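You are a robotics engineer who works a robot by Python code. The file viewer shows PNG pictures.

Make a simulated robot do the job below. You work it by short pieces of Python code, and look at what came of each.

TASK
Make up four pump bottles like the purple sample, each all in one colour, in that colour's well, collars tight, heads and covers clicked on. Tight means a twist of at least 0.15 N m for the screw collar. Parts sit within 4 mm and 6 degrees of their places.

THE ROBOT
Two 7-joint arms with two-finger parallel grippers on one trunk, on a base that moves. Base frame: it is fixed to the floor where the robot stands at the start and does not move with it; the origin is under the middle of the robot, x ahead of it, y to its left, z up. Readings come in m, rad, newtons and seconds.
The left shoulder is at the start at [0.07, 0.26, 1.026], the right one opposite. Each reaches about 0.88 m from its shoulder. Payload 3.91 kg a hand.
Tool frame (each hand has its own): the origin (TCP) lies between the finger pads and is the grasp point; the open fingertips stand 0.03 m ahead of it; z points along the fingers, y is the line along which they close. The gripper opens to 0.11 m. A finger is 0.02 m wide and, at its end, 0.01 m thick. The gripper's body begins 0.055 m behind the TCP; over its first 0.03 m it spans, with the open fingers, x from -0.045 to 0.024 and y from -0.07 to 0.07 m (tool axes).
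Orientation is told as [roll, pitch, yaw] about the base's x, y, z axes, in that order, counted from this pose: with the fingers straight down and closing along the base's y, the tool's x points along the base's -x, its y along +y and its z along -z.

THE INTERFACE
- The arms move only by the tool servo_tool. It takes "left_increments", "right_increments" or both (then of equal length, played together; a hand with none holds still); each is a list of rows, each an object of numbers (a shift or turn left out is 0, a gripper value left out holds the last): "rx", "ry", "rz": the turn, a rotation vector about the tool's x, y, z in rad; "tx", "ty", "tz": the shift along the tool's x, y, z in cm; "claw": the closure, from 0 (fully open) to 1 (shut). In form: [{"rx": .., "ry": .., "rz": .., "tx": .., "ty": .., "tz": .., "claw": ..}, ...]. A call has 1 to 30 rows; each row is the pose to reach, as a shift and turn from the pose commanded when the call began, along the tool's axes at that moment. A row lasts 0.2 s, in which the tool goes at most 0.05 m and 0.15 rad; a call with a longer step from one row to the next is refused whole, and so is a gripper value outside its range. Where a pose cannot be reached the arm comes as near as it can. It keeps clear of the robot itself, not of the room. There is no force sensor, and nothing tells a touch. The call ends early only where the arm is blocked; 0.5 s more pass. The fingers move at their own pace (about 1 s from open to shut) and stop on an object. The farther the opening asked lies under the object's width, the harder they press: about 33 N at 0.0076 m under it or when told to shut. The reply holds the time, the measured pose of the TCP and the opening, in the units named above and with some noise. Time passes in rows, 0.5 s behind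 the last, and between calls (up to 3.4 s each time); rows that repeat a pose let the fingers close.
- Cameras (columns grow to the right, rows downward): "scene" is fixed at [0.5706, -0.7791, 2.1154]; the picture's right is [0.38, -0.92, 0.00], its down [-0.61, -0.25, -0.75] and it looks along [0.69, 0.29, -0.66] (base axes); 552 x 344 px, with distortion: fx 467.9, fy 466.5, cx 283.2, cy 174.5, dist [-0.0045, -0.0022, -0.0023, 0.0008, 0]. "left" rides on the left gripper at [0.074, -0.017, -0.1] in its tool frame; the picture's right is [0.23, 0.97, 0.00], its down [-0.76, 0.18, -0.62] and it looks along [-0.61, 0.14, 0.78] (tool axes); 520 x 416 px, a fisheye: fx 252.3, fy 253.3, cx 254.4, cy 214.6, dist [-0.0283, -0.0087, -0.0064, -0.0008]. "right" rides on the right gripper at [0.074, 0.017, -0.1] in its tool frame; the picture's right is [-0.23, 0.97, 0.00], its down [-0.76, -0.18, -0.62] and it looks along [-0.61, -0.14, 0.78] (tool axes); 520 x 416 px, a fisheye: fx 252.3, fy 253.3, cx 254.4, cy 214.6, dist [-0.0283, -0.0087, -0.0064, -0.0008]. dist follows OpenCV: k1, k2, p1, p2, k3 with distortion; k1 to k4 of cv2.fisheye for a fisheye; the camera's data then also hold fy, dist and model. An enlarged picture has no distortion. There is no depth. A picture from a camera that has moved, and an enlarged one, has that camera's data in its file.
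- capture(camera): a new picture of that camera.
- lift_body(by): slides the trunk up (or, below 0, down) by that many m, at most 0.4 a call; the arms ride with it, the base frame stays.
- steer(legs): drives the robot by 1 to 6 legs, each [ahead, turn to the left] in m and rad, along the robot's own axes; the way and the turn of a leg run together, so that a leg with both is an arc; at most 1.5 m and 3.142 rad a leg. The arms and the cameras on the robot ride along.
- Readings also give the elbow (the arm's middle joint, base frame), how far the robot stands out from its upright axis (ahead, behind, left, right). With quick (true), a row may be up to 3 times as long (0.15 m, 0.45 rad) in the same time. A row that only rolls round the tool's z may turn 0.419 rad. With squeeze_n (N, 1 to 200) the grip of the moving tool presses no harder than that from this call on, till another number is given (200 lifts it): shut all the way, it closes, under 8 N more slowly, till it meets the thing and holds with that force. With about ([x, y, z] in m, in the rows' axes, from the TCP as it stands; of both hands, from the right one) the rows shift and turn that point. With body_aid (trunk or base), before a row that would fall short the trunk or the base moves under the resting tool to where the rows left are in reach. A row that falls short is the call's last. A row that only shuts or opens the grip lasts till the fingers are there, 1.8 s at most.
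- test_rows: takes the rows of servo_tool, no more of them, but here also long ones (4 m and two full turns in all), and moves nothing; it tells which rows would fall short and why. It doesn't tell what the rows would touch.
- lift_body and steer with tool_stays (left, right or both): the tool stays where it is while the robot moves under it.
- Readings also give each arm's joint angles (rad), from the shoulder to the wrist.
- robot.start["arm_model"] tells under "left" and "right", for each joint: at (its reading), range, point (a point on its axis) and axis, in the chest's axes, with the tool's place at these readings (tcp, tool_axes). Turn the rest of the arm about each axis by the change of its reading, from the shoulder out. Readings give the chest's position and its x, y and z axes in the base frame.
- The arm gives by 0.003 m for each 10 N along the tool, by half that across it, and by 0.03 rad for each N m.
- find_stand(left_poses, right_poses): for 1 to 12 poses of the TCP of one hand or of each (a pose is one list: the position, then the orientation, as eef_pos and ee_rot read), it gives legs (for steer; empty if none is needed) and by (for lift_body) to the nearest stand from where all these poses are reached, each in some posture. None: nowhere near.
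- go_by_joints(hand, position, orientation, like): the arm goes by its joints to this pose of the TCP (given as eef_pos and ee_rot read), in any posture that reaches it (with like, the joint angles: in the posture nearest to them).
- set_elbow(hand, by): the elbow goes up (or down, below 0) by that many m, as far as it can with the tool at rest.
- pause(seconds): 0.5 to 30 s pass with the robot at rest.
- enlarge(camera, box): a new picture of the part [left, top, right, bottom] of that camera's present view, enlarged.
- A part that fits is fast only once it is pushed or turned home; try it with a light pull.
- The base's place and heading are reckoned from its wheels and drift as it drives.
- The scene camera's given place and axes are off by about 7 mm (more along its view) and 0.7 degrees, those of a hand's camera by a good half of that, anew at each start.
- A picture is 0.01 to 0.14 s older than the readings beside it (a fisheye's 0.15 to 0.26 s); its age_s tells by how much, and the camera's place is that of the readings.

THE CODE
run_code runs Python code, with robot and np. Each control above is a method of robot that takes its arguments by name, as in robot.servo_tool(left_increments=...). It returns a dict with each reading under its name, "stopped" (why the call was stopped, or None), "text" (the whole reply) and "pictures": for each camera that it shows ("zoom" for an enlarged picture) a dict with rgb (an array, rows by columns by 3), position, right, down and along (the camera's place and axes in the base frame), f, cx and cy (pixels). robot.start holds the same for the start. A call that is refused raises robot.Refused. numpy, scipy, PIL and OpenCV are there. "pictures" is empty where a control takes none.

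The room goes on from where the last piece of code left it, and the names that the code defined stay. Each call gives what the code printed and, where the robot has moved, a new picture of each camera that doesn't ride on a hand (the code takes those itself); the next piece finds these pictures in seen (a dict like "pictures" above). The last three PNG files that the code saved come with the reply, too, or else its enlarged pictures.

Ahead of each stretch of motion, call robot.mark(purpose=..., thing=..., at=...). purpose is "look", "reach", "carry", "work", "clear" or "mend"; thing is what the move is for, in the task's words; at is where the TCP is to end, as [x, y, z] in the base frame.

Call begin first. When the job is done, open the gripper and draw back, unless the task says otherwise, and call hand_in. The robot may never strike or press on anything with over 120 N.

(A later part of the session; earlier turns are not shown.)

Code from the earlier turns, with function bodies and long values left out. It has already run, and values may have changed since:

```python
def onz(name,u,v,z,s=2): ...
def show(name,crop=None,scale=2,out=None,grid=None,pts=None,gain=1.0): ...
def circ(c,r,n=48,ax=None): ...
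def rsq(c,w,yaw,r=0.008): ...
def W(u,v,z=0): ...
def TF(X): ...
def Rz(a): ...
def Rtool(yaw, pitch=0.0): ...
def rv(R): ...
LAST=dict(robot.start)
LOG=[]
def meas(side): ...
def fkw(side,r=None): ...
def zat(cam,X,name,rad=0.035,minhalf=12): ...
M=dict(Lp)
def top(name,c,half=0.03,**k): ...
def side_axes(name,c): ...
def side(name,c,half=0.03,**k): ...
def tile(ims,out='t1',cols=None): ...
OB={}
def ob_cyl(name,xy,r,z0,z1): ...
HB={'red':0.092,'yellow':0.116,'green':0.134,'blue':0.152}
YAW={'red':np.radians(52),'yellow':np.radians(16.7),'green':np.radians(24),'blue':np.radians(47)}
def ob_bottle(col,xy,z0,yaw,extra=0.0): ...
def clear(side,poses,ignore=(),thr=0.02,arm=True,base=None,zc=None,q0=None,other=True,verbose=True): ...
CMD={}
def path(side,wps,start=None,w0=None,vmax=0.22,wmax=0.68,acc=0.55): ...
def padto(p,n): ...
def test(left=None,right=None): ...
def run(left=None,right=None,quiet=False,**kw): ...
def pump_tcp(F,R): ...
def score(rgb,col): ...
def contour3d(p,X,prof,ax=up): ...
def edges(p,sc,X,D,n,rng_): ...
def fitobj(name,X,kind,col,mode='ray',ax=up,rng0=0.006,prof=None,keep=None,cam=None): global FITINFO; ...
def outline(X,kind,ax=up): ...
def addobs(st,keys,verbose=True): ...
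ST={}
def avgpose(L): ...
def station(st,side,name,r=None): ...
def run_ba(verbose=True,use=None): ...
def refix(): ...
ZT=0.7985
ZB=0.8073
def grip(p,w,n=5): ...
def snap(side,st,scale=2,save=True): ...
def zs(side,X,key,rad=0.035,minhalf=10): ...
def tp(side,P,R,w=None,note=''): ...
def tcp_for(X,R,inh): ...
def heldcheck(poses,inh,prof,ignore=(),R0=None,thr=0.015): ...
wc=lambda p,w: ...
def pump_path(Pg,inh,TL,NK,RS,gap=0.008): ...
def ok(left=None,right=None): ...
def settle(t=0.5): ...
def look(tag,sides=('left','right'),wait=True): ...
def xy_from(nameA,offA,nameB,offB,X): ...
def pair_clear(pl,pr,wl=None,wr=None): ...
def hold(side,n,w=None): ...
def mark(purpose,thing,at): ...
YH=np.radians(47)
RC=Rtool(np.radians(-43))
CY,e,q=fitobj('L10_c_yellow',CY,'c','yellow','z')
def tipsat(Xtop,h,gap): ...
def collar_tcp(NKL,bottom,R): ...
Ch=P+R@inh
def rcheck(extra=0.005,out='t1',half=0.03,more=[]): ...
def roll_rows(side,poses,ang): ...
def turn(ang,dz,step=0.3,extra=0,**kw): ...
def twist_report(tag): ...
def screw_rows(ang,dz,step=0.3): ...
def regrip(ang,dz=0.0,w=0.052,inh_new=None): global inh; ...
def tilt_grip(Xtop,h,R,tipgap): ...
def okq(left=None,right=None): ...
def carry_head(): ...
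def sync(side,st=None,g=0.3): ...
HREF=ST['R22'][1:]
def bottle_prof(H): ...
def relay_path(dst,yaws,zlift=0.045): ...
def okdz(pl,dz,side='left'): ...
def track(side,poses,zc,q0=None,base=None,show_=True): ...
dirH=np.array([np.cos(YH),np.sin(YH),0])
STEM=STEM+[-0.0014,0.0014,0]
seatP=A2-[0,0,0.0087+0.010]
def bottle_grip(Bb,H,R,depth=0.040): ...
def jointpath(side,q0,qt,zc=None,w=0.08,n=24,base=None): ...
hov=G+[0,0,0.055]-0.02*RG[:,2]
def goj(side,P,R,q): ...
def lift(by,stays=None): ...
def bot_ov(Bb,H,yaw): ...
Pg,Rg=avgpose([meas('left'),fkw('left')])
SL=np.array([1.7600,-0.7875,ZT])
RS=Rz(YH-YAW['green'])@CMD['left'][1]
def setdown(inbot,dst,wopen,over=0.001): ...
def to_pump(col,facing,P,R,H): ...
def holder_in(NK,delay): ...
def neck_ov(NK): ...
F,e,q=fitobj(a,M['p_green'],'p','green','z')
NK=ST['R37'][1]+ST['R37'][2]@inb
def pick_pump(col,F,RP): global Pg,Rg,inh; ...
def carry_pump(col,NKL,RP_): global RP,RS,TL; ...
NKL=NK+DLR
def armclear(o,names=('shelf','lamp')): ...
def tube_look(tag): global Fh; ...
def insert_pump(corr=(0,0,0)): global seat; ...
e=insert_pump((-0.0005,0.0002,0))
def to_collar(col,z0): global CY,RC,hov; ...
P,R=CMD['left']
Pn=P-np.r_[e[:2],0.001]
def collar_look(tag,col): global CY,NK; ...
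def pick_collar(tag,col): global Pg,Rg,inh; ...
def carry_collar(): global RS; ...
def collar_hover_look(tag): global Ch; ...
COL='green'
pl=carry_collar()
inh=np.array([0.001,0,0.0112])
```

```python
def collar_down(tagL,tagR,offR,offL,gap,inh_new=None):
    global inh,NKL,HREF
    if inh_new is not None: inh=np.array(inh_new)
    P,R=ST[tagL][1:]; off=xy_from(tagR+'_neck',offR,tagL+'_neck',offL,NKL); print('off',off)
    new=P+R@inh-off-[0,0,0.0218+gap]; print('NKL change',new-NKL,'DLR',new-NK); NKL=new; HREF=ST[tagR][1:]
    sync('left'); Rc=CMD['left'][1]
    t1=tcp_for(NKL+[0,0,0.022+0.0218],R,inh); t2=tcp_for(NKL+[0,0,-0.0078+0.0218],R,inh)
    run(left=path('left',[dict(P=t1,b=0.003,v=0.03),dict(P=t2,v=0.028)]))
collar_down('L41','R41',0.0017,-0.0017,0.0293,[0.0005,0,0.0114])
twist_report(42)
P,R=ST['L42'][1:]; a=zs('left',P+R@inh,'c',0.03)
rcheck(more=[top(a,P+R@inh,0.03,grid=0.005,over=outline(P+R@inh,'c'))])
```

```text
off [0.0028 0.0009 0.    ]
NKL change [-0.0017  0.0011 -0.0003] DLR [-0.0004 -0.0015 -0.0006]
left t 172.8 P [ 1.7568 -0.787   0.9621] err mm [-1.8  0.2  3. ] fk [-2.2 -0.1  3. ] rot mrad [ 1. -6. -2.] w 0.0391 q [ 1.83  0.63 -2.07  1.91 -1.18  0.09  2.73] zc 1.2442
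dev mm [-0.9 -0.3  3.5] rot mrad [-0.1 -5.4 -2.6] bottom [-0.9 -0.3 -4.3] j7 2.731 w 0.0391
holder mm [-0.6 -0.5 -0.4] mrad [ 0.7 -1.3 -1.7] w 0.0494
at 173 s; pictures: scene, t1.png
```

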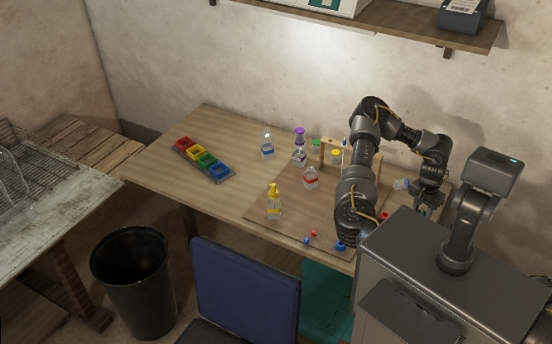

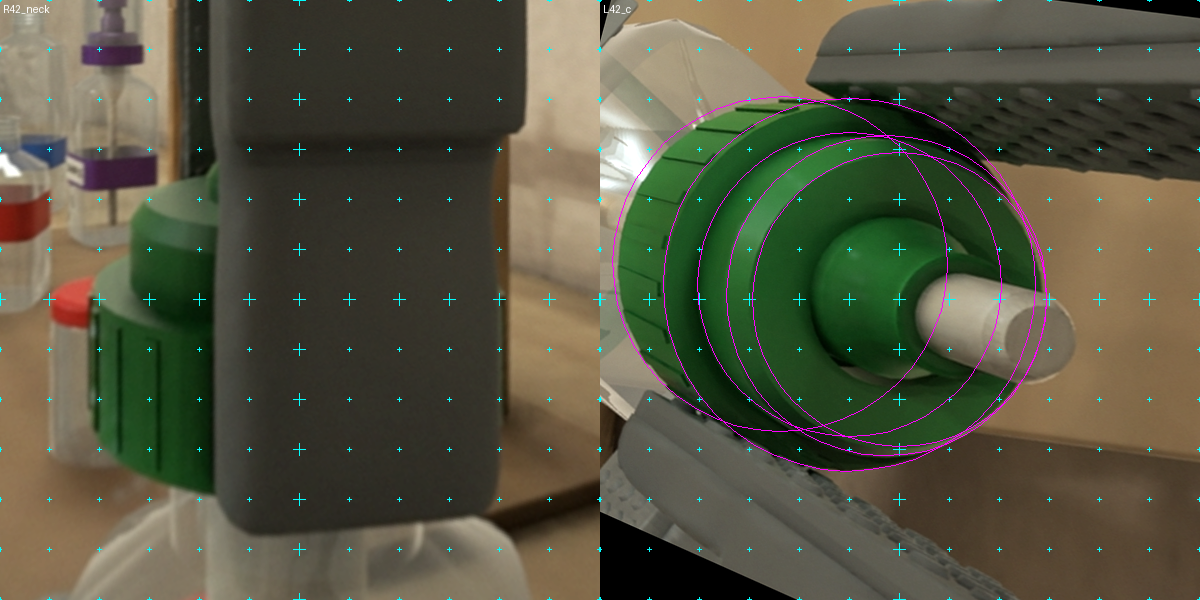

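```python
mark('work','screw the green collar tight',collar_tcp(NKL,-0.012,RS))
NKL[:2]+=[0.0003,0.0]
turn(5.62,-0.0012,step=0.34,squeeze_n=14)
P,R=avgpose([meas('left'),fkw('left')]); print('after 1',1000*(P-CMD['left'][0]),1000*rv(R@CMD['left'][1].T),LAST['left_joint angles'][6])
regrip(5.72,dz=0.002,inh_new=[0.0,0,0.0114])
turn(5.72,-0.0038,step=0.34)
twist_report(43)
P,R=ST['L43'][1:]; a=zs('left',P+R@inh,'c',0.03)
rcheck(more=[top(a,P+R@inh,0.03,grid=0.005,over=outline(P+R@inh,'c'))])
```

```text
after 1 [-1.6264 -1.055   1.8802] [ 0.2763 -1.8417 -1.4758] -2.855
regrip w 0.0398 j7 2.813
dev mm [ 0.2 -1.   0.3] rot mrad [ 1.   0.6 -1.4] bottom [  0.2  -1.  -10.5] j7 -2.852 w 0.0394
holder mm [ 0.8 -1.6 -0. ] mrad [ 0.1 -0.3 -2.2] w 0.0494
at 187 s; pictures: scene, t1.png
```

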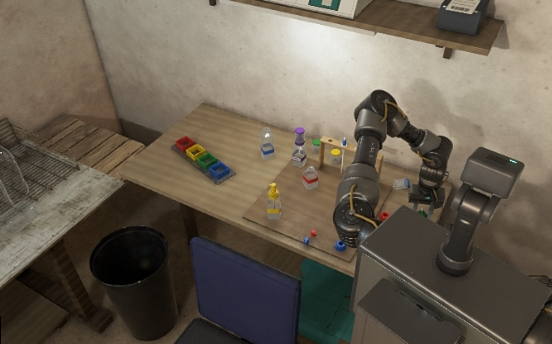

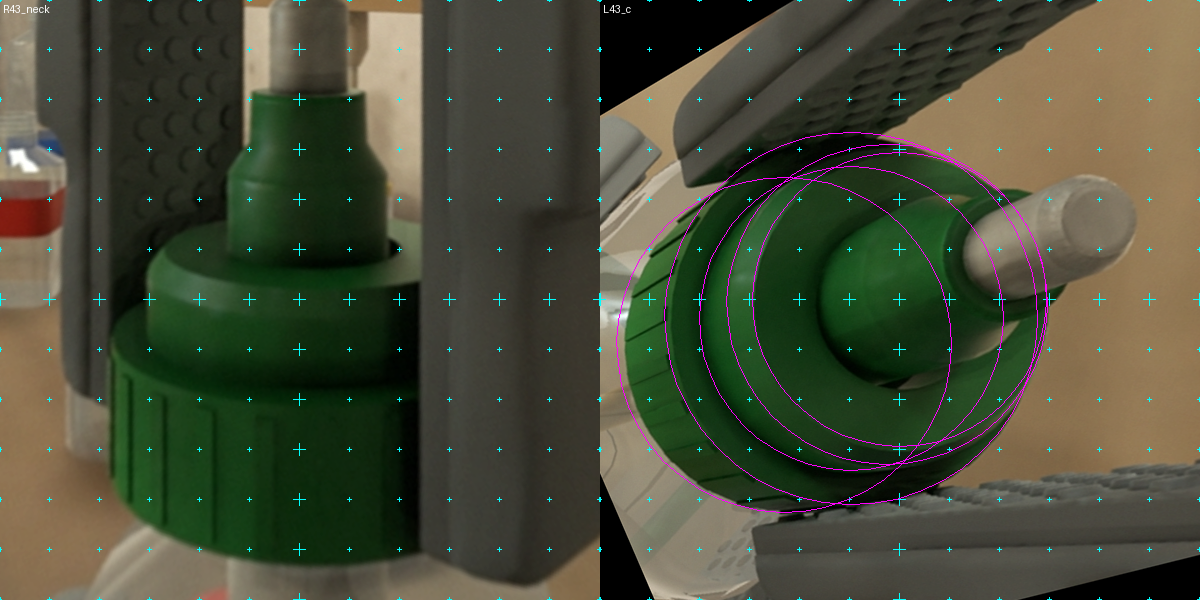

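```python
NKL[:2]+=[-0.0005,0.0014]
regrip(5.65,dz=0.0003)
turn(1.75,-0.001,step=0.25)
twist_report(44)
P,R=ST['L44'][1:]; a=zs('left',P+R@inh,'c',0.03)
rcheck(more=[top(a,P+R@inh,0.03,grid=0.005,over=outline(P+R@inh,'c'))])
```

```text
regrip w 0.0393 j7 2.744
dev mm [-0.  -0.4 -0.7] rot mrad [-3.7 -2.9  3.1] bottom [  0.   -0.5 -12.2] j7 1.014 w 0.0394
holder mm [-0.2 -0.3 -0.1] mrad [ 1.1 -4.5 -8.9] w 0.0494
at 195 s; pictures: scene, t1.png
```

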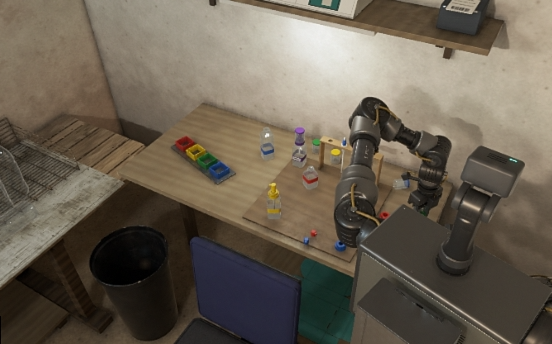

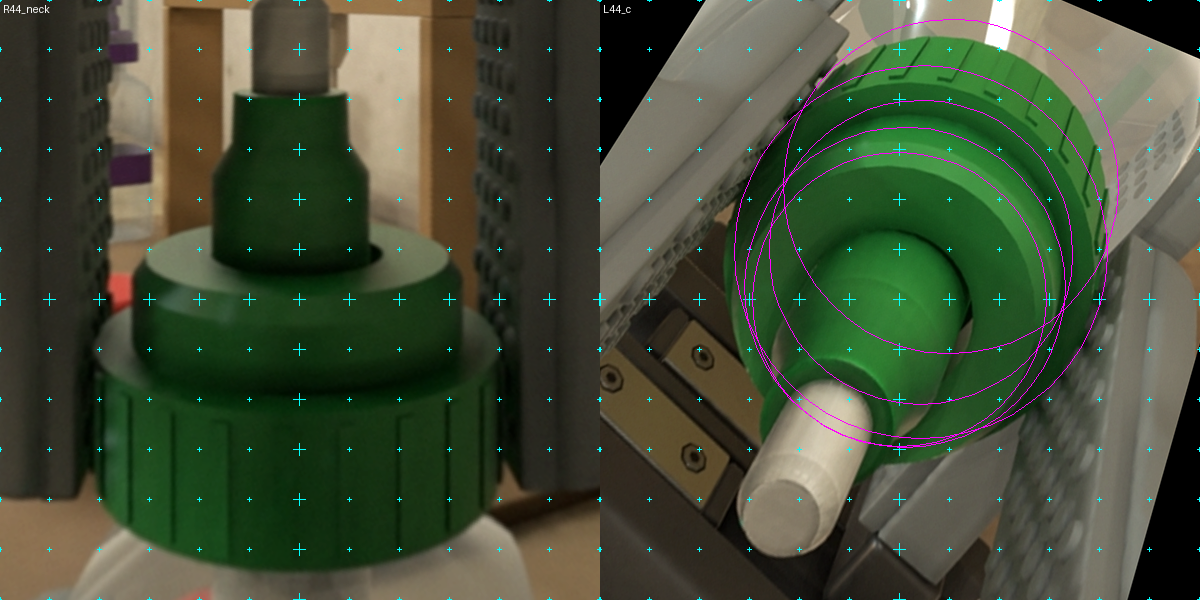

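```python
turn(0.45,0.0,step=0.15,squeeze_n=18)
twist_report(45)
P,R=ST['L45'][1:]; a=zs('left',P+R@inh,'c',0.03)
rcheck(more=[top(a,P+R@inh,0.03,grid=0.005,over=outline(P+R@inh,'c'))])
```

```text
dev mm [-0.6 -0.8 -0.6] rot mrad [-3.4  0.7  4.3] bottom [ -0.6  -0.8 -12.1] j7 0.576 w 0.0387
holder mm [-0.  -0.  -0.2] mrad [-1.6 -3.1 -9.4] w 0.0494
at 197 s; pictures: scene, t1.png
```

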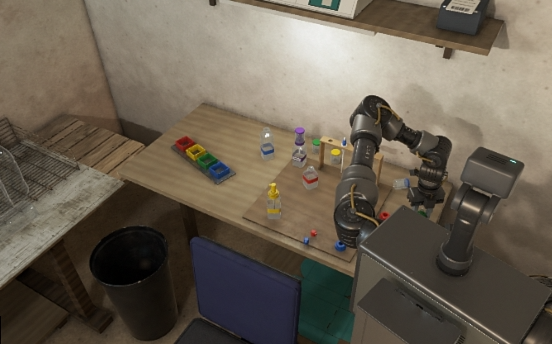

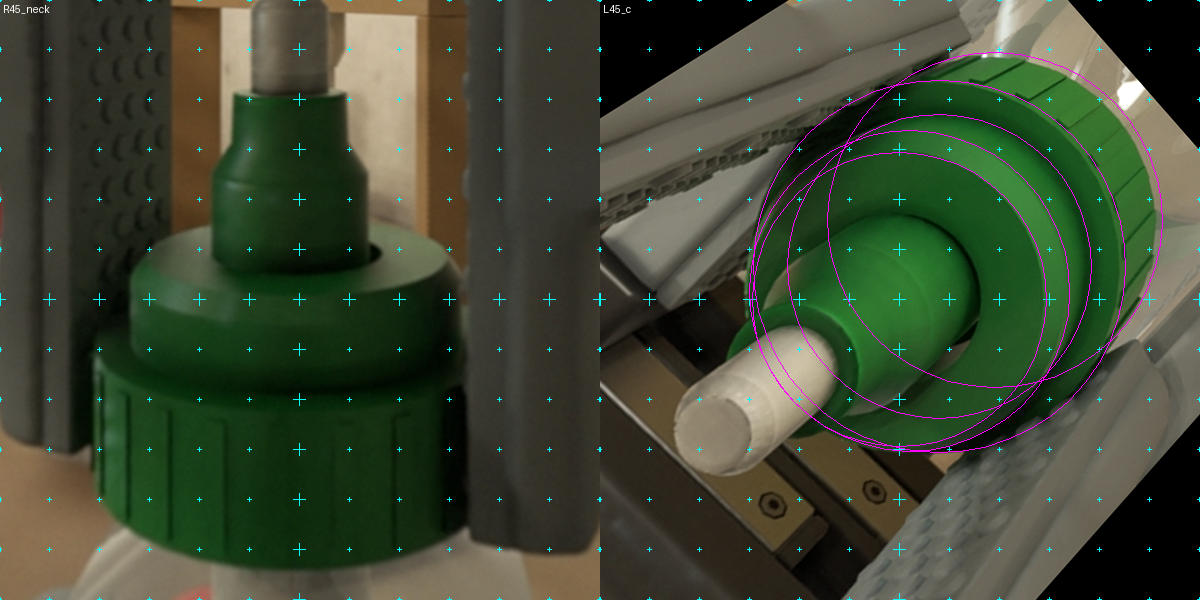

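```python
def spring_back(tagprev,tag):
    Pc,Rc=CMD['left']; run(left=[(Pc,Rc,0.05)],quiet=True); look(tag,wait=False)
    for s in 'LR': print(s,'rot change mrad',np.round(1000*rv(ST[s+str(tag)][2]@ST[s+str(tagprev)][2].T),1))
    print('j7',LOG[-2]['left_joint angles'][6],LOG[-1]['left_joint angles'][6])
mark('clear','the green collar',CMD['left'][0]+[0,0,0.06])
spring_back(45,46)
```

```text
L rot change mrad [ 0.9 -0.9 -9.2]
R rot change mrad [1.8 4.4 7.5]
j7 0.576 0.569
at 198 s; pictures: scene
```

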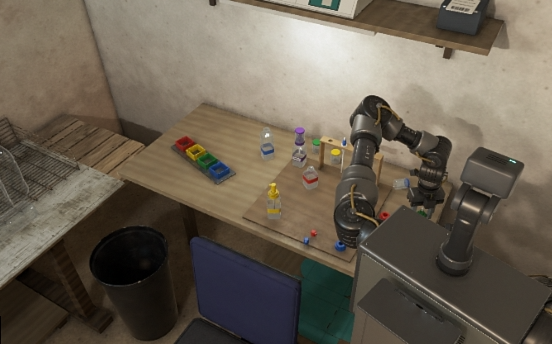

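```python
ob_cyl('n_green',NKL,0.0205,ZT+0.1,NKL[2]+0.011)
sync('left'); sync('right'); P,R=CMD['left']; Pr,Rr=CMD['right']
HY=M['h_green'].copy(); X,e,q=fitobj('L10_h_green',np.r_[HY[:2],ZT+0.0197+0.0008],'h','green','z'); HY=X; print(HY,e,q)
RHd=Rtool(np.radians(-83)); G=tilt_grip(HY,0.0197,RHd,0.0035); hov=G+[0,0,0.04]
pl=path('left',[dict(P=P+[0,0,0.058],b=0.02,v=0.15),dict(P=np.r_[hov[:2]+[0,0.005],P[2]+0.045],R=Rtool(np.radians(-100)),w=0.036,b=0.05),dict(P=hov,R=RHd,v=0.15)])
pr=[(Pr,Rr,0.085)]*4+path('right',[dict(P=Pr-0.085*dirH+[0,0,0.0])],w0=0.085,vmax=0.12)
clear('left',pl,arm=False,other=False); pair_clear(pl,pr); print(okq(pl,pr))
```

```text
[ 1.7697 -0.6588  0.819 ] 0.11 0.86
left n 14 margin (9, 0) j7  near: {'finger-n_green': (0.004, 0), 'finger-p_green': (0.009, 3)}
hands nearest (0.038, 0)
OK
at 198 s; pictures: scene
```

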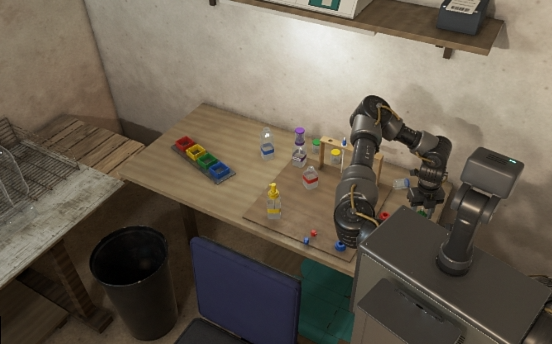

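```python
pr=[(Pr,Rr,0.085)]*8+path('right',[dict(P=Pr-0.085*dirH)],w0=0.085,vmax=0.12)
mark('reach','the green head',G)
run(left=pl,right=pr)
def head_look(tag,col):
    global HY
    look(tag); a=zs('left',HY,'h_'+col,0.025); X,e,q=fitobj(a,HY,'h',col,'z'); print(X,X-HY,e,q,FITINFO['scale']); HY=X
    b=zs('right',NK+[0,0,0.012],'c',0.04)
    tile([top(a,X,0.025,grid=0.005,over=outline(X,'h')),side(b,NK+[0,0,0.012],0.03,grid=0.005)],'t1')
head_look(47,'green')
```

```text
left t 201.1 P [ 1.7689 -0.6592  0.872 ] err mm [-0.8 -0.4 -0.8] fk [-0.   0.5  0.6] rot mrad [ 4.  0. -2.] w 0.0367 q [ 1.65  0.92 -2.11  1.85 -1.1  -0.08  1.41] zc 1.2453
right t 201.1 P [ 1.6952 -0.8532  0.8892] err mm [1.1 2.2 0.4] fk [0.4 3.1 0.2] rot mrad [-1.  1.  1.] w 0.0855 q [ 1.03  0.07 -2.1   1.48  0.62 -0.21 -2.05] zc 1.2453
[ 1.7695 -0.6579  0.819 ] [-0.0002  0.0009  0.    ] 0.15 0.88 0.9809061276108227
at 202 s; pictures: scene, t1.png
```

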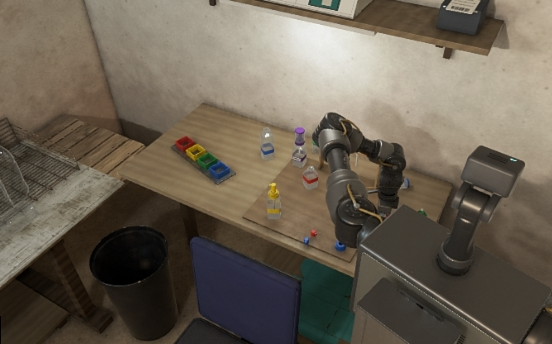

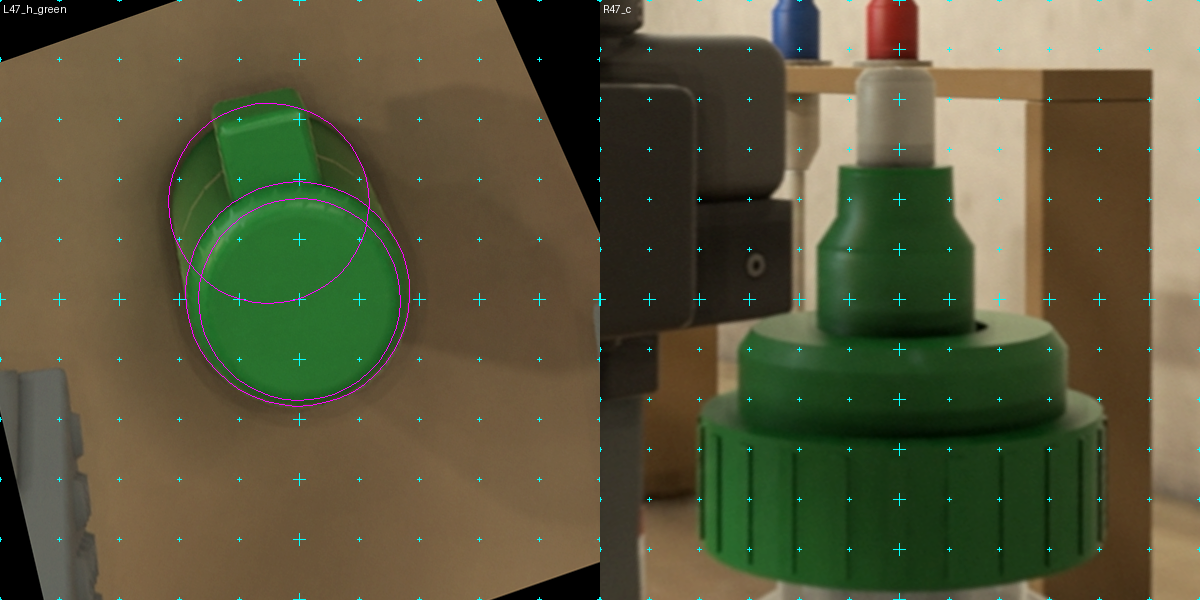

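```python
def pick_head(tag,col,RHd):
    global inh,Pg,Rg
    sync('left'); G=tilt_grip(HY,0.0197,RHd,0.003)
    pl=path('left',[dict(P=G+[0,0,0.018]-0.004*RHd[:,2],R=RHd,b=0.01),dict(P=G,w=0.034,v=0.05)],vmax=0.12); clear('left',pl,arm=False,thr=0.012); ok(pl)
    mark('reach','the %s head'%col,G)
    run(left=pl+[pl[-1]]+[(G,RHd,0.0)],squeeze_n=200)
    assert 0.016<LAST['left_width']<0.020
    look(tag,('left',),wait=False); a=zs('left',HY,'h_'+col,0.025); X,e,q=fitobj(a,HY,'h',col,'z'); Pg,Rg=ST['L%s'%tag][1:]; inh=Rg.T@(X-Pg); print('inh',inh,e,q,FITINFO['scale']); OB.pop('h_'+col,None)
    tile([top(a,X,0.025,grid=0.005,over=outline(X,'h'))],'t0')
def carry_head(dyaw):
    global RS,STEM
    sync('left'); RS=Rz(np.radians(dyaw))@CMD['left'][1]; STEM=NKL+[0,0,0.0365]; hv=tcp_for(STEM+[0,0,0.009+0.0197],RS,inh)
    v=hv-Pg; v[2]=0; L=np.linalg.norm(v); v/=L
    pl=path('left',[dict(P=Pg+[0,0,0.035],v=0.12,b=0.02),dict(P=hv+[0,0,0.018]-min(0.09,0.85*L)*v,R=Rz(np.radians(dyaw*0.8))@CMD['left'][1],b=0.05),dict(P=hv+[0,0,0.018],R=RS,b=0.014),dict(P=hv,v=0.05)],vmax=0.2)
    clear('left',wc(pl,0.019),arm=False); heldcheck(pl,inh,[(-0.0197,0.01),(0,0.016)],R0=Rg,ignore=('table','board')); print(okq(pl)); return pl
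def stem_look(tag):
    look(tag); P,R=ST['L%s'%tag][1:]; Hh=P+R@inh; print(Hh-STEM-[0,0,0.0197])
    a=zs('left',STEM,'stem',0.03); b=zs('right',NK+[0,0,0.036],'stem',0.03)
    tile([side(b,NK+[0,0,0.036],0.02,grid=0.005),side(a,STEM,0.02,grid=0.005,over=outline(Hh,'h')[:1]+[circ(STEM,0.004)])],'t1')
RHd=Rtool(np.radians(-79),np.radians(22)); pick_head(48,'green',RHd); pl=carry_head(35)
```

```text
left n 6 margin (9, 0) j7  near: {'finger-h_green': (0.001, 5), 'finger-table': (0.004, 5), 'finger-c_red': (0.011, 4)}
left t 203.7 P [ 1.7664 -0.6487  0.8336] err mm [-1.4  0.7 -0.3] fk [-0.5  1.3  1.5] rot mrad [-1.  1.  0.] w 0.0179 q [ 1.45  1.18 -2.05  1.84 -0.65 -0.05  1.16] zc 1.2453
inh [-0.0026 -0.0003  0.0179] 0.15 0.55 0.9639236157435903
left n 10 margin (9, 0) j7  near: {'finger-p_green': (0.013, 9), 'finger-table': (0.016, 0), 'finger-c_red': (0.02, 0)}
held near: {'p_green': (0.008, 9)}
OK
at 204 s; pictures: scene, t0.png
```

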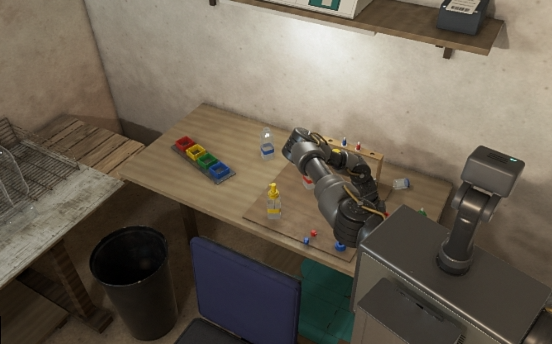

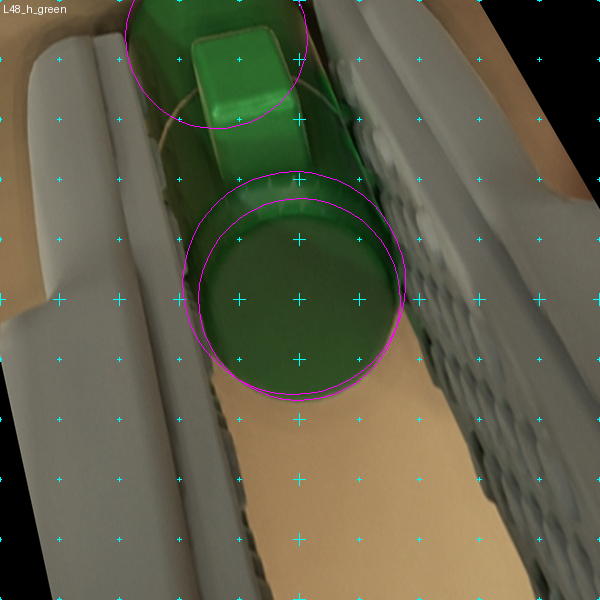

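```python
mark('carry','the green head onto the pump',pl[-1][0]-[0,0,0.019])
run(left=pl); stem_look(49)
```

```text
left t 206.0 P [ 1.7522 -0.78    1.0118] err mm [ 0.6 -1.  -2.7] fk [-0.1 -0.3 -2.4] rot mrad [-2.  5. -4.] w 0.0179 q [ 1.84  0.88 -1.88  2.22 -1.15 -0.24  2.5 ] zc 1.245
[ 0.0008 -0.0008  0.0064]
at 207 s; pictures: scene, t1.png
```

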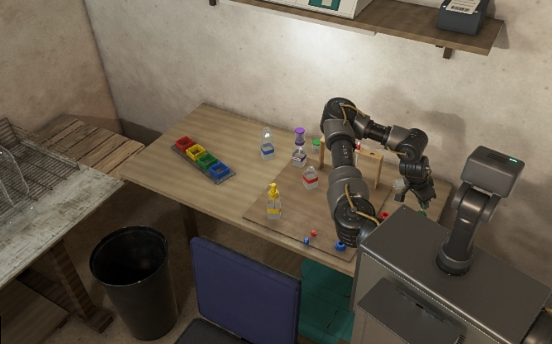

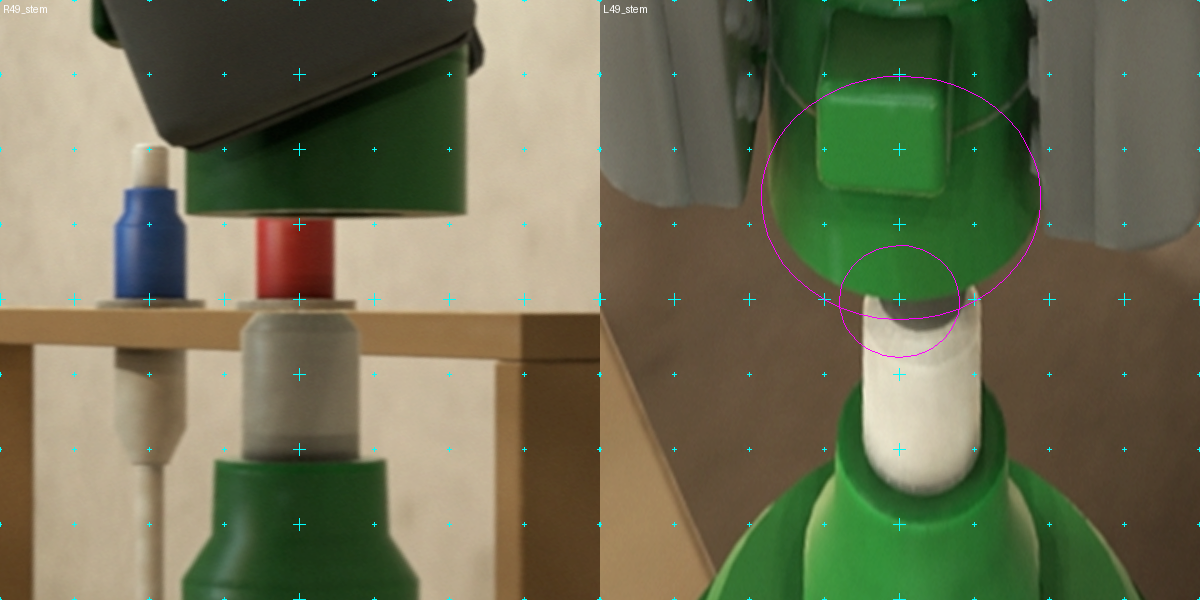

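```python
def press(tag,key,offR,offL,gap,depth,X,over=0.013,what='head',tag2=None,half=0.025,zc_=0.025):
    global seatP,Ppress
    off=xy_from('R%s_%s'%(tag,key),offR,'L%s_%s'%(tag,key),offL,X); print('off',off)
    sync('left'); P,R=CMD['left']; A=P-off; seatP=A-[0,0,gap+depth]
    t=R[:,2]; comp=0.7*over/(0.15+0.15*t[2]**2)*0.15*abs(t[2])*np.r_[t[:2],0]
    pl=path('left',[dict(P=A-[0,0,min(0.003,gap/2)],v=0.02,b=0.0015),dict(P=seatP+[0,0,0.001],v=0.025,b=0.0),dict(P=seatP+comp-[0,0,over],v=0.02)])
    mark('work','press the %s %s home'%(COL,what),seatP)
    run(left=pl,squeeze_n=200)
    look(str(tag)+'p'); Ppress=ST['L%sp'%tag][1]; print('above seat',1000*(Ppress-seatP))
    b=zs('right',NK+[0,0,zc_],'pressed',half*1.4); return side(b,NK+[0,0,zc_],half,grid=0.005)
def try_pull(tag,half=0.025,zc_=0.025):
    run(left=path('left',[dict(P=Ppress+[0,0,0.008],v=0.03)])); look(tag); print('up',1000*(ST['L%s'%tag][1]-Ppress))
    b=zs('right',NK+[0,0,zc_],'pulled',half*1.4); return side(b,NK+[0,0,zc_],half,grid=0.005)
im1=press(49,'stem',0.00167,-0.0012,0.0067,0.010,STEM)
if abs((Ppress-seatP)[2])<0.003: im2=try_pull(50); tile([im1,im2],'t1')
else: tile([im1],'t1')
```

```text
off [ 0.0021 -0.0001  0.    ]
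left t 208.5 P [ 1.7506 -0.7806  0.9937] err mm [-1.1  0.2 11.4] fk [-0.3  0.3 12.9] rot mrad [-12. -14.   8.] w 0.0181 q [ 1.78  0.88 -1.89  2.22 -1.12 -0.3   2.48] zc 1.2451
above seat [ 0.7225 -0.971  -0.7216]
left t 210.3 P [ 1.7505 -0.7804  1.0033] err mm [-0.7  0.2  0.7] fk [-1.6  1.   1.8] rot mrad [1. 3. 6.] w 0.0177 q [ 1.82  0.87 -1.91  2.22 -1.13 -0.26  2.5 ] zc 1.2461
up [-0.1534  0.4346 10.0111]
at 211 s; pictures: scene, t1.png
```

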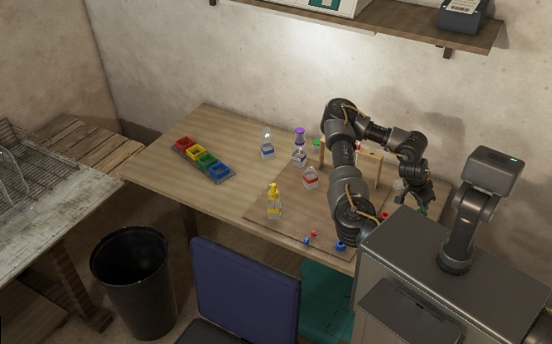

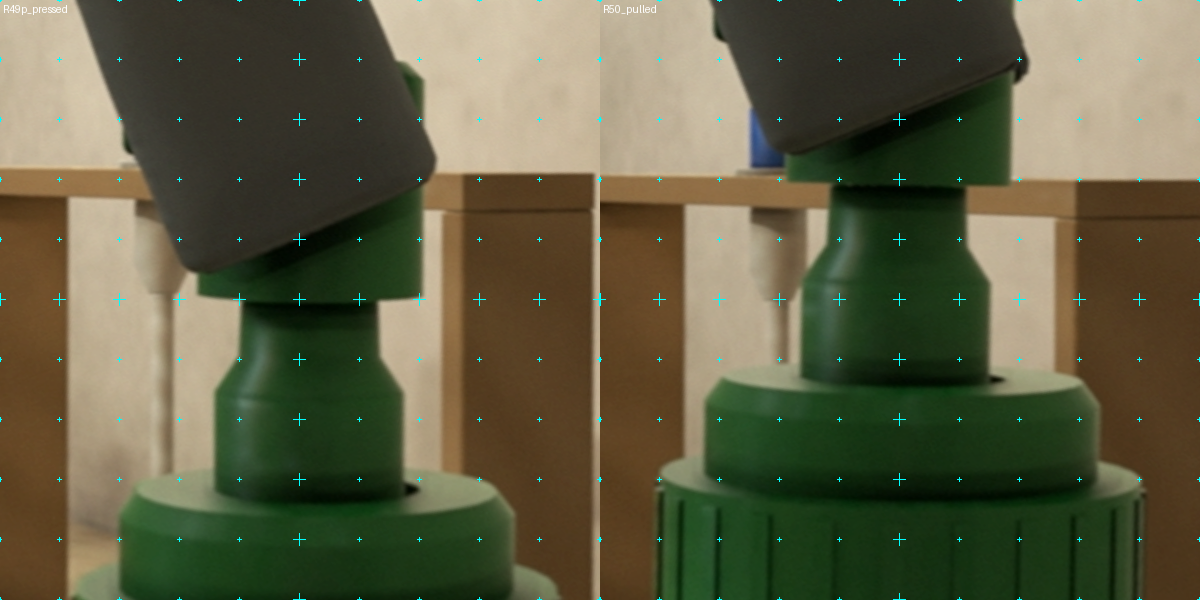

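```python
print('board left edge',[TF(onz('L26_all',u,v,ZB)) for u,v in [(522,268),(300,168),(90,105)]])
RG_=W(0.11,0.735,ZT); print(RG_)
sync('left'); Pg,Rg=CMD['left']; P,R=ST['L50'][1:]
BOT=np.r_[(P+R@inh)[:2],ZT+0.0093]; inbot=R.T@(BOT-P); print(inbot)
for k in ('b_green','n_green','p_green'): OB.pop(k,None)
def via_path(vias,vend=0.07,vmax=0.19):
    w=[dict(P=tcp_for(X,Rz(np.radians(a))@Rg,inbot),R=Rz(np.radians(a))@Rg,b=b) for X,a,b in vias]; w[0]['v']=0.1; w[-1]['v']=vend
    return path('left',w,vmax=vmax)
for a1,a2,a3 in ((45,75,90),(55,85,100)):
    pl=via_path([(BOT+[0.002,0.006,0.028],0,0.02),([1.77,-0.56,ZT+0.036],a1,0.1),([1.79,-0.24,ZT+0.034],a2,0.09),(RG_+[0.008,-0.012,0.034],a3,0.025),(RG_+[0,0,0.005],a3,0)])
    print(okq(pl)); track('left',pl,1.246); heldcheck(pl,inbot,bottle_prof(0.134),R0=Rg,ignore=('table',),thr=0.03); clear('left',wc(pl,0.02),arm=False,thr=0.04)
```

```text
board left edge [array([0.0459, 0.6585, 0.8073]), array([0.2076, 0.6567, 0.8073]), array([0.3919, 0.6519, 0.8073])]
[ 1.7058 -0.0822  0.7985]
[0.0651 0.0006 0.1859]
left hand would fall short: row 10, 11, 12, 13, 14, 15, 16, 17, 18, 19, 20, 21, 22 (row 10: joint 3, 5 at its end (1 is at the shoulder); short by 0.0
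zc 1.246 min margin -0.07 at 9 [ 2.21  1.57 -2.06  2.13 -1.53 -0.26  2.69] end [ 0.44  1.96 -1.28  1.3  -0.58  0.25  2.48] j7 range [2.48 2.84]
held near: {'c_red': (0.02, 4), 'board': (0.025, 14)}
left n 22 margin (9, 0) j7  near: {}
left hand would fall short: row 7, 8, 9, 11, 12, 13, 14, 15, 16, 17, 18, 19, 20, 21, 22, 23 (row 7: joint 3, 7 at its end (1 is at the shoulder); shor
zc 1.246 min margin -0.14 at 11 [ 1.95  1.58 -1.79  2.05 -1.59 -0.3   2.83] end [ 0.32  1.96 -1.19  1.3  -0.61  0.22  2.68] j7 range [2.51 3.06]
held near: {'c_red': (0.019, 4), 'board': (0.025, 15)}
left n 23 margin (9, 0) j7  near: {}
at 211 s; pictures: scene
```

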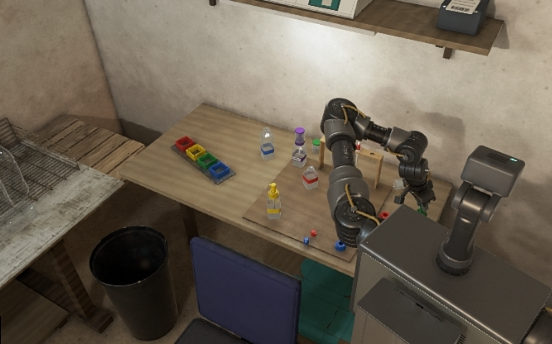

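```python
def gpath(a1,a2,a3,x1=1.77): return via_path([(BOT+[0.002,0.006,0.028],0,0.02),([x1,-0.56,ZT+0.034],a1,0.1),([1.80,-0.24,ZT+0.03],a2,0.09),(RG_+[0.008,-0.012,0.03],a3,0.025),(RG_+[0,0,0.005],a3,0)])
for dz in (0.0,0.06,0.11,0.16):
    for A_ in ((10,40,80),(30,60,90),(45,80,100)):
        print(dz,A_,okdz(gpath(*A_),dz)[:110])
```

```text
0.0 (10, 40, 80) every row is in reach
0.0 (30, 60, 90) every row is in reach
0.0 (45, 80, 100) left hand would fall short: row 13, 14, 15, 16, 17, 18, 19, 20, 21, 22, 23, 24, 25 (row 13: joint 3, 5 at its 
0.06 (10, 40, 80) every row is in reach
0.06 (30, 60, 90) every row is in reach
0.06 (45, 80, 100) every row is in reach
0.11 (10, 40, 80) every row is in reach
0.11 (30, 60, 90) every row is in reach
0.11 (45, 80, 100) every row is in reach
0.16 (10, 40, 80) every row is in reach
0.16 (30, 60, 90) every row is in reach
0.16 (45, 80, 100) every row is in reach
at 211 s; pictures: scene
```

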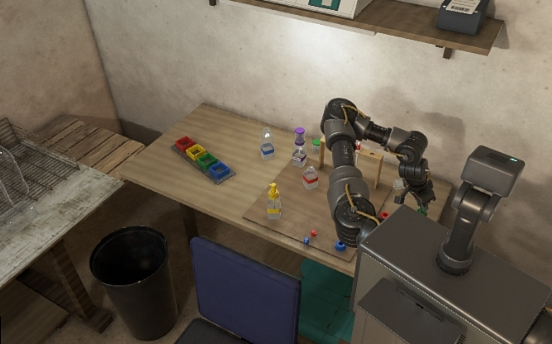

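```python
pl=gpath(15,45,80); o=track('left',pl,1.246); heldcheck(pl,inbot,bottle_prof(0.134),R0=Rg,ignore=('table',),thr=0.03); clear('left',wc(pl,0.02),arm=False,thr=0.04); ok(pl)
mark('carry','the green bottle to the front of the table, to wait for its cover',tcp_for(RG_,pl[-1][1],inbot))
run(left=pl)
look(51); P,R=ST['L51'][1:]; Bh=P+R@inbot; print('bottom',Bh,Bh[2]-ZT)
n=zat('scene',Bh+[0,0,0.09],'sg',rad=0.12); show('sg',scale=1.5,out='t1',gain=1.3); show('L51_all',scale=1.5,out='t2');
```

```text
zc 1.246 min margin 0.10 at 8 [ 1.94  1.61 -1.8   2.11 -1.36 -0.11  2.05] end [ 0.6   1.95 -1.36  1.27 -0.6   0.29  2.24] j7 range [1.86 2.5 ]
held near: {'c_red': (0.019, 4), 'board': (0.021, 15)}
left n 22 margin (9, 0) j7  near: {}
left t 215.6 P [ 1.699  -0.0872  0.9983] err mm [ 0.6  0.5 -2. ] fk [-0.2  0.4 -1.7] rot mrad [-2. -2.  3.] w 0.0177 q [ 1.43  1.9  -1.53  1.13 -1.14 -0.02  1.84] zc 1.2447
bottom [ 1.7071 -0.0827  0.8026] 0.004135219592165118
at 216 s; pictures: scene, t1.png, t2.png
```

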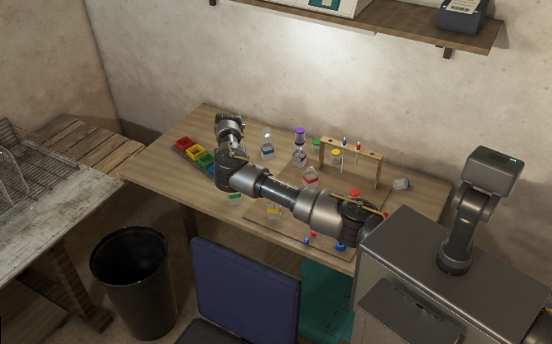

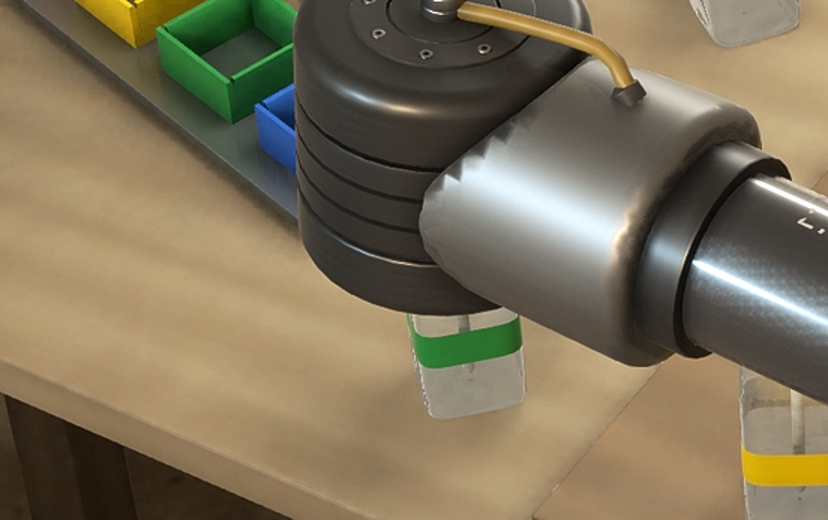

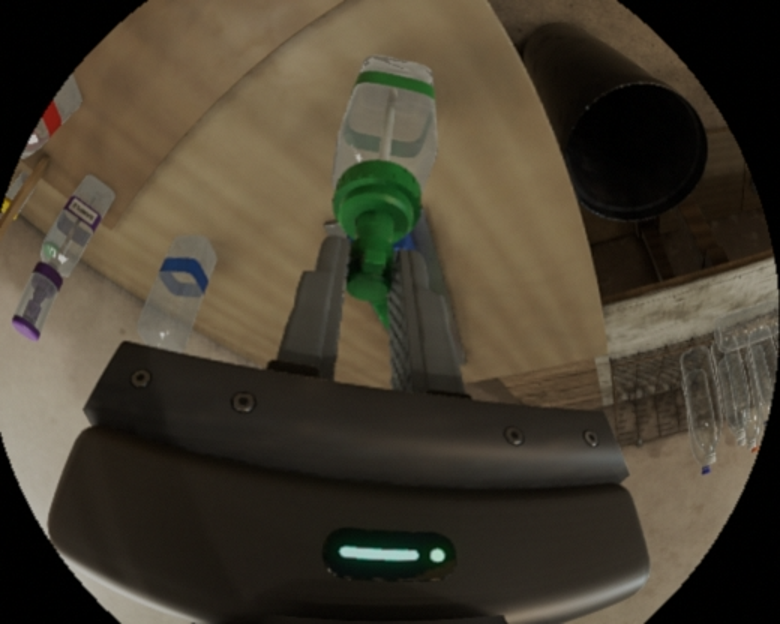

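```python
zs('left',M['b_blue']+[0,0,0.07],'bb',0.09); zs('left',M['b_red']+[0,0,0.05],'br',0.06)
dn=setdown(inbot,np.r_[Bh[:2],ZT],0.04)
M['b_green']=np.r_[Bh[:2],ZT]; YAW['green']=YH+np.radians(80); ob_bottle('green',Bh,ZT,YAW['green'],extra=0.047)
P,R=CMD['left']; COL='red'; H=HB['red']
BG=np.r_[M['b_red'][:2],ZB]; RG=Rtool(YAW['red'],np.radians(25)); G=bottle_grip(BG,H,RG); hov=G+[0,0,0.055]-0.02*RG[:,2]
pl=path('left',[dict(P=dn+[0,0,0.035]-0.01*R[:,2],b=0.02,v=0.12),dict(P=[1.82,-0.2,1.02],R=Rtool(np.radians(42),np.radians(24)),w=0.06,b=0.08),dict(P=hov+[0,0,0.03],R=RG,w=0.076,b=0.025),dict(P=hov,v=0.12)])
o=track('left',pl,1.245); clear('left',pl,arm=False,thr=0.03); ok(pl)
mark('reach','the red bottle',G)
run(left=pl)
look(52)
def bottle_look(col,Bb,yaw):
    H=HB[col]; a=zs('left',Bb+[0,0,H*0.65],'bg',0.07); b=zs('right',Bb+[0,0,H/2],'bg',0.07)
    ov=[circ(Bb+[0,0,H],0.0125)]+[rsq(Bb+[0,0,z],0.0498,yaw) for z in (0.035,0.055)]
    tile([top(a,Bb+[0,0,H],0.03,grid=0.005,over=ov),top(a,Bb+[0,0,0.055],0.045,over=ov),side(b,Bb+[0,0,H/2],0.06,over=ov)],'t1')
bottle_look('red',BG,YAW['red'])
```

```text
left t 217.3 P [ 1.7001 -0.0877  0.9956] err mm [ 0.8 -0.   1.3] fk [0.1 0.4 0.8] rot mrad [-5. -3.  2.] w 0.0401 q [ 1.43  1.9  -1.54  1.13 -1.13 -0.01  1.85] zc 1.2447
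zc 1.245 min margin 0.22 at 10 [-0.93  2.13  0.08  1.44 -0.72 -0.01  3.23] end [-0.93  2.13  0.08  1.44 -0.72 -0.01  3.23] j7 range [1.93 3.23]
left n 11 margin (9, 0) j7  near: {'finger-n_green': (0.0, 0)}
left t 220.6 P [ 1.8885 -0.3462  0.9485] err mm [-1.6 -1.7  1.8] fk [-1.3 -1.6  1.2] rot mrad [3. 1. 1.] w 0.076 q [ 1.25  1.32 -1.31  1.31 -1.37 -0.48  2.8 ] zc 1.2447
at 221 s; pictures: scene, t1.png
```

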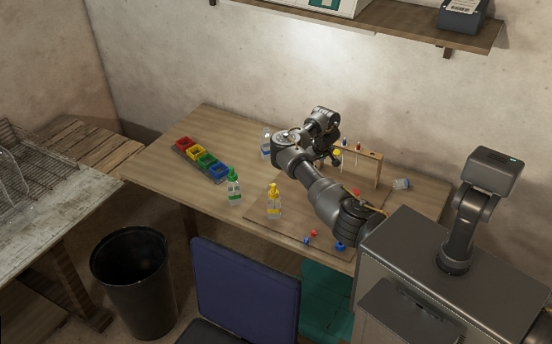

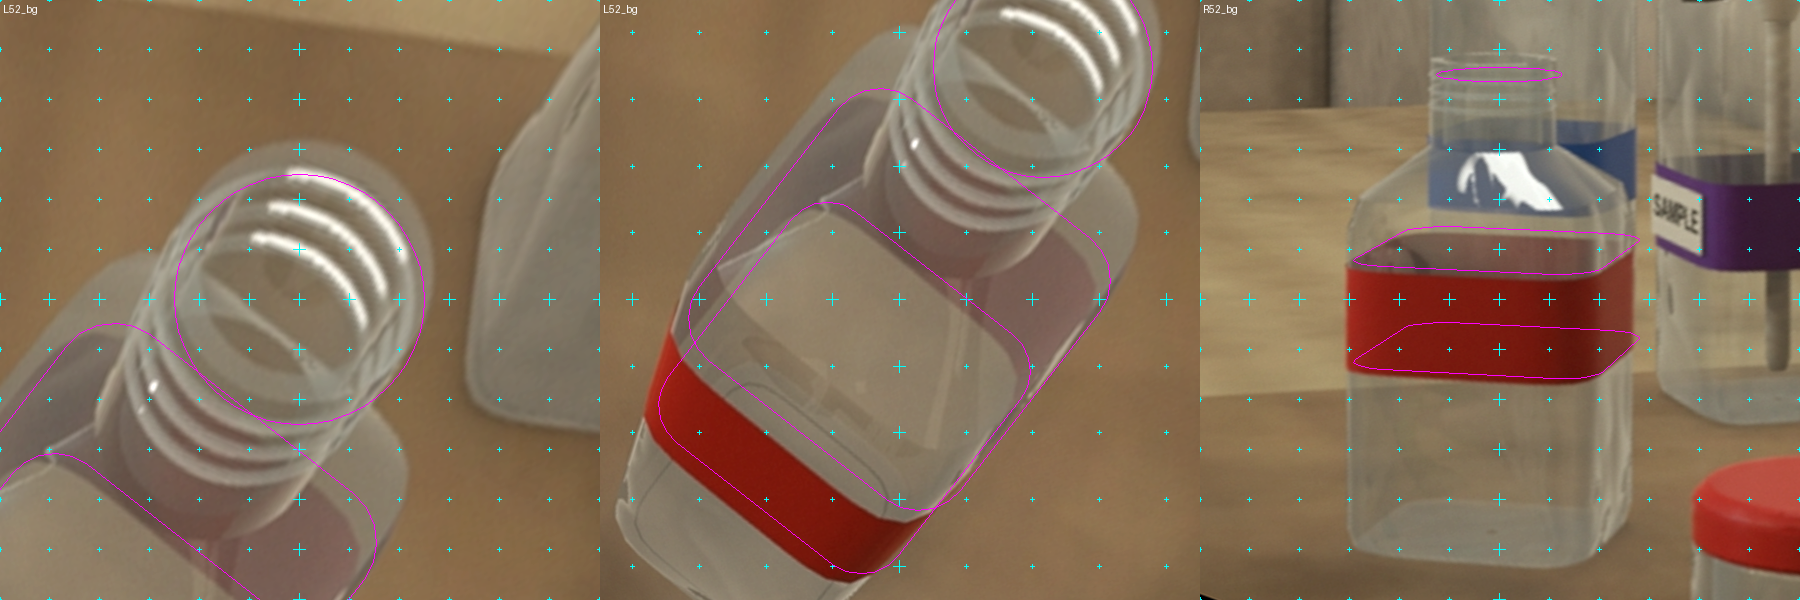

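```python
BG=BG+[-0.0018,0,0]; HB['red']=H=0.093; sync('left'); G=bottle_grip(BG,H,RG,0.042)
pl=path('left',[dict(P=G+[0,0,0.02]-0.005*RG[:,2],R=RG,b=0.015),dict(P=G,w=0.068,v=0.07)],vmax=0.14); ok(pl)
run(left=pl+[pl[-1]]+[(G,RG,0.0)],squeeze_n=20)
assert 0.047<LAST['left_width']<0.052
Pg,Rg=avgpose([meas('left'),fkw('left')]); CMD['left']=(Pg,CMD['left'][1]); inbot=Rg.T@(BG-Pg); Rg=CMD['left'][1]
for k in ('b_red','n_red'): OB.pop(k,None)
aS=np.degrees(YH-np.pi/2-YAW['red'])
pl=via_path([(BG+[-0.003,-0.002,0.022],0,0.018),([1.785,-0.44,ZB+0.024],-45,0.06),([1.76,-0.66,ZB+0.022],-85,0.06),(SL+[0,0.006,0.024],aS,0.018),(SL+[0,0,0.005],aS,0)],vend=0.05,vmax=0.2)
heldcheck(pl,inbot,bottle_prof(H),R0=Rg,ignore=('table','board'),thr=0.03); clear('left',wc(pl,0.05),arm=False,thr=0.03); ok(pl)
mark('carry','the red bottle to the work place',tcp_for(SL,pl[-1][1],inbot))
run(left=pl)
dn=setdown(inbot,SL,0.072)
look(53,wait=False)
SR=SL-[0.0013,-0.0026,0]
b=zs('right',SR+[0,0,0.05],'b',0.075)
tile([side(b,SR+[0,0,0.05],0.06,over=bot_ov(SR,H,YH))],'t1')
```

```text
left t 223.5 P [ 1.8945 -0.3365  0.8736] err mm [ 1.   1.3 -1. ] fk [ 1.6  0.9 -0.3] rot mrad [ 0. -2.  2.] w 0.0495 q [ 1.16  1.27 -1.45  1.2  -1.11 -0.42  2.75] zc 1.2431
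held near: {'c_red': (0.02, 11)}
left n 17 margin (9, 0) j7  near: {'body-otherhand': (0.015, 16), 'finger-otherhand': (0.025, 16)}
left t 227.3 P [ 1.7558 -0.7845  0.8724] err mm [ 0.4 -0.6  2.3] fk [-0.6  0.   2. ] rot mrad [-6. -2.  5.] w 0.0495 q [ 1.18  0.9  -1.5   2.06 -1.09 -0.61  2.18] zc 1.2411
left t 228.8 P [ 1.7559 -0.7826  0.8631] err mm [ 0.7  1.  -1. ] fk [-0.2  1.5 -0.8] rot mrad [-3. -2. -1.] w 0.0717 q [ 1.15  0.91 -1.5   2.04 -1.06 -0.62  2.13] zc 1.241
at 229 s; pictures: scene, t1.png
```

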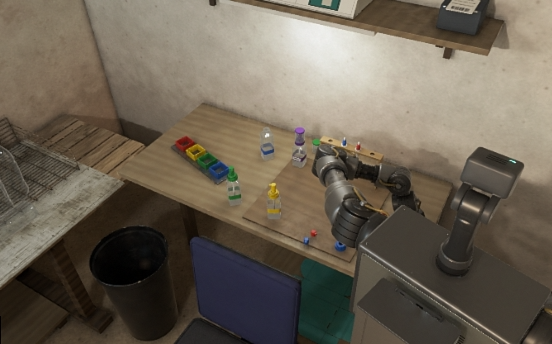

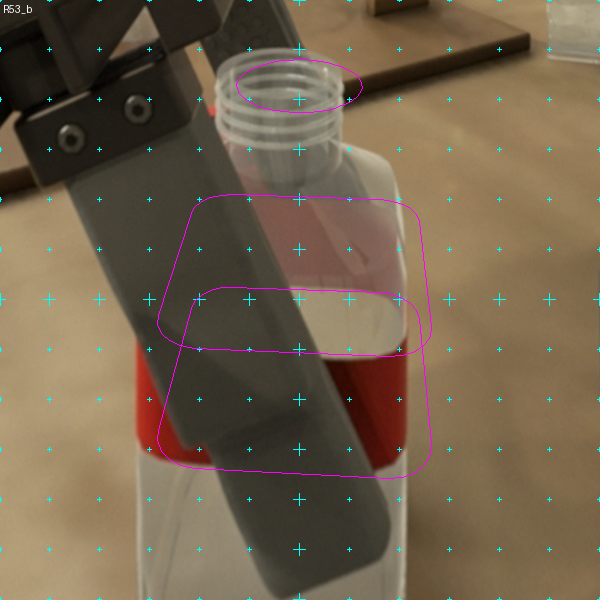

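```python
rd,fd=side_axes('R53_b',SR); SR=SR-0.0042*rd+0.002*fd; DLR=np.array([0.0003,-0.002,-0.0005])
NK=SR+[0,0,H+0.0005]; ob_bottle('red',SR+DLR,ZT,YH)
inb=np.array([0.0442,0.0,0.0059])
sync('left'); sync('right'); P,R=CMD['left']
def to_pump(col,facing,P,R,H):
    RP=Rtool(np.radians(facing),np.radians(25)); PP=pump_tcp(M['p_'+col],RP); preP=PP-0.022*RP[:,2]+[0,0,0.014]
    upP=P+[0,0,0.055]-0.035*R[:,2]
    pl=path('left',[dict(P=upP,b=0.03,v=0.16),dict(P=preP-0.045*RP[:,2]+[0,0,0.0],R=RP,w=0.036,b=0.035),dict(P=preP,v=0.12)])
    return pl,RP,PP
pl,RP,PP=to_pump('red',12,P,R,H); pr=holder_in(NK,4)[:-4]
print(len(pl),len(pr)); pair_clear(pl,wc(pr,0.08)); clear('left',pl,arm=False,other=False); clear('right',wc(pr,0.07),other=False,ignore=('b_red',)); ok(pl,pr)
mark('reach','the red pump, and the red bottle to hold it',PP)
run(left=pl,right=pr,squeeze_n=25)
def pump_look(tag,col):
    global F,NK
    look(tag); a=zs('left',M['p_'+col]+[0,0,0.012],'p_'+col,0.03); F,e,q=fitobj(a,M['p_'+col],'p',col,'z'); print(F,F-M['p_'+col],e,q,FITINFO['scale'])
    NK=ST['R%s'%tag][1]+ST['R%s'%tag][2]@inb; print('NK',NK,NK-SR,LAST['right_width']); b=zs('right',NK,'neck',0.03)
    tile([side(a,F+[0,0,0.012],0.025,grid=0.005,over=outline(F,'p')+[circ(F,0.0125)]),side(b,NK,0.025,grid=0.005,over=neck_ov(NK))],'t1')
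pump_look(54,'red')
```

```text
14 12
hands nearest (0.016, 0)
left n 14 margin (9, 0) j7  near: {'finger-b_red': (0.01, 0), 'finger-p_red': (0.016, 13)}
right n 12 margin (np.float64(0.28), 10) j7 [-2.35 -2.4  -2.35 -2.37] near: {'body-table': (0.01, 11)}
left t 232.1 P [ 1.9778 -0.5005  1.0351] err mm [ 0.8  0.5 -2.5] fk [ 0.4  0.  -0.3] rot mrad [-3.  2.  2.] w 0.0366 q [ 1.83  1.09 -1.86  1.29 -1.23 -0.18  2.35] zc 1.2427
right t 232.1 P [ 1.7478 -0.7882  0.8505] err mm [-2.3 -0.4  2. ] fk [-2.2  0.1  1.7] rot mrad [-1.  1. -4.] w 0.0495 q [ 0.92 -0.18 -2.05  1.01  0.55 -0.05 -1.94] zc 1.2427
[ 1.9972 -0.4973  0.97  ] [ 0.001  -0.0004  0.    ] 0.09 0.83 0.9752038423088677
NK [ 1.7542 -0.7807  0.8933] [-0.0026 -0.      0.0948] 0.0494
at 233 s; pictures: scene, t1.png
```

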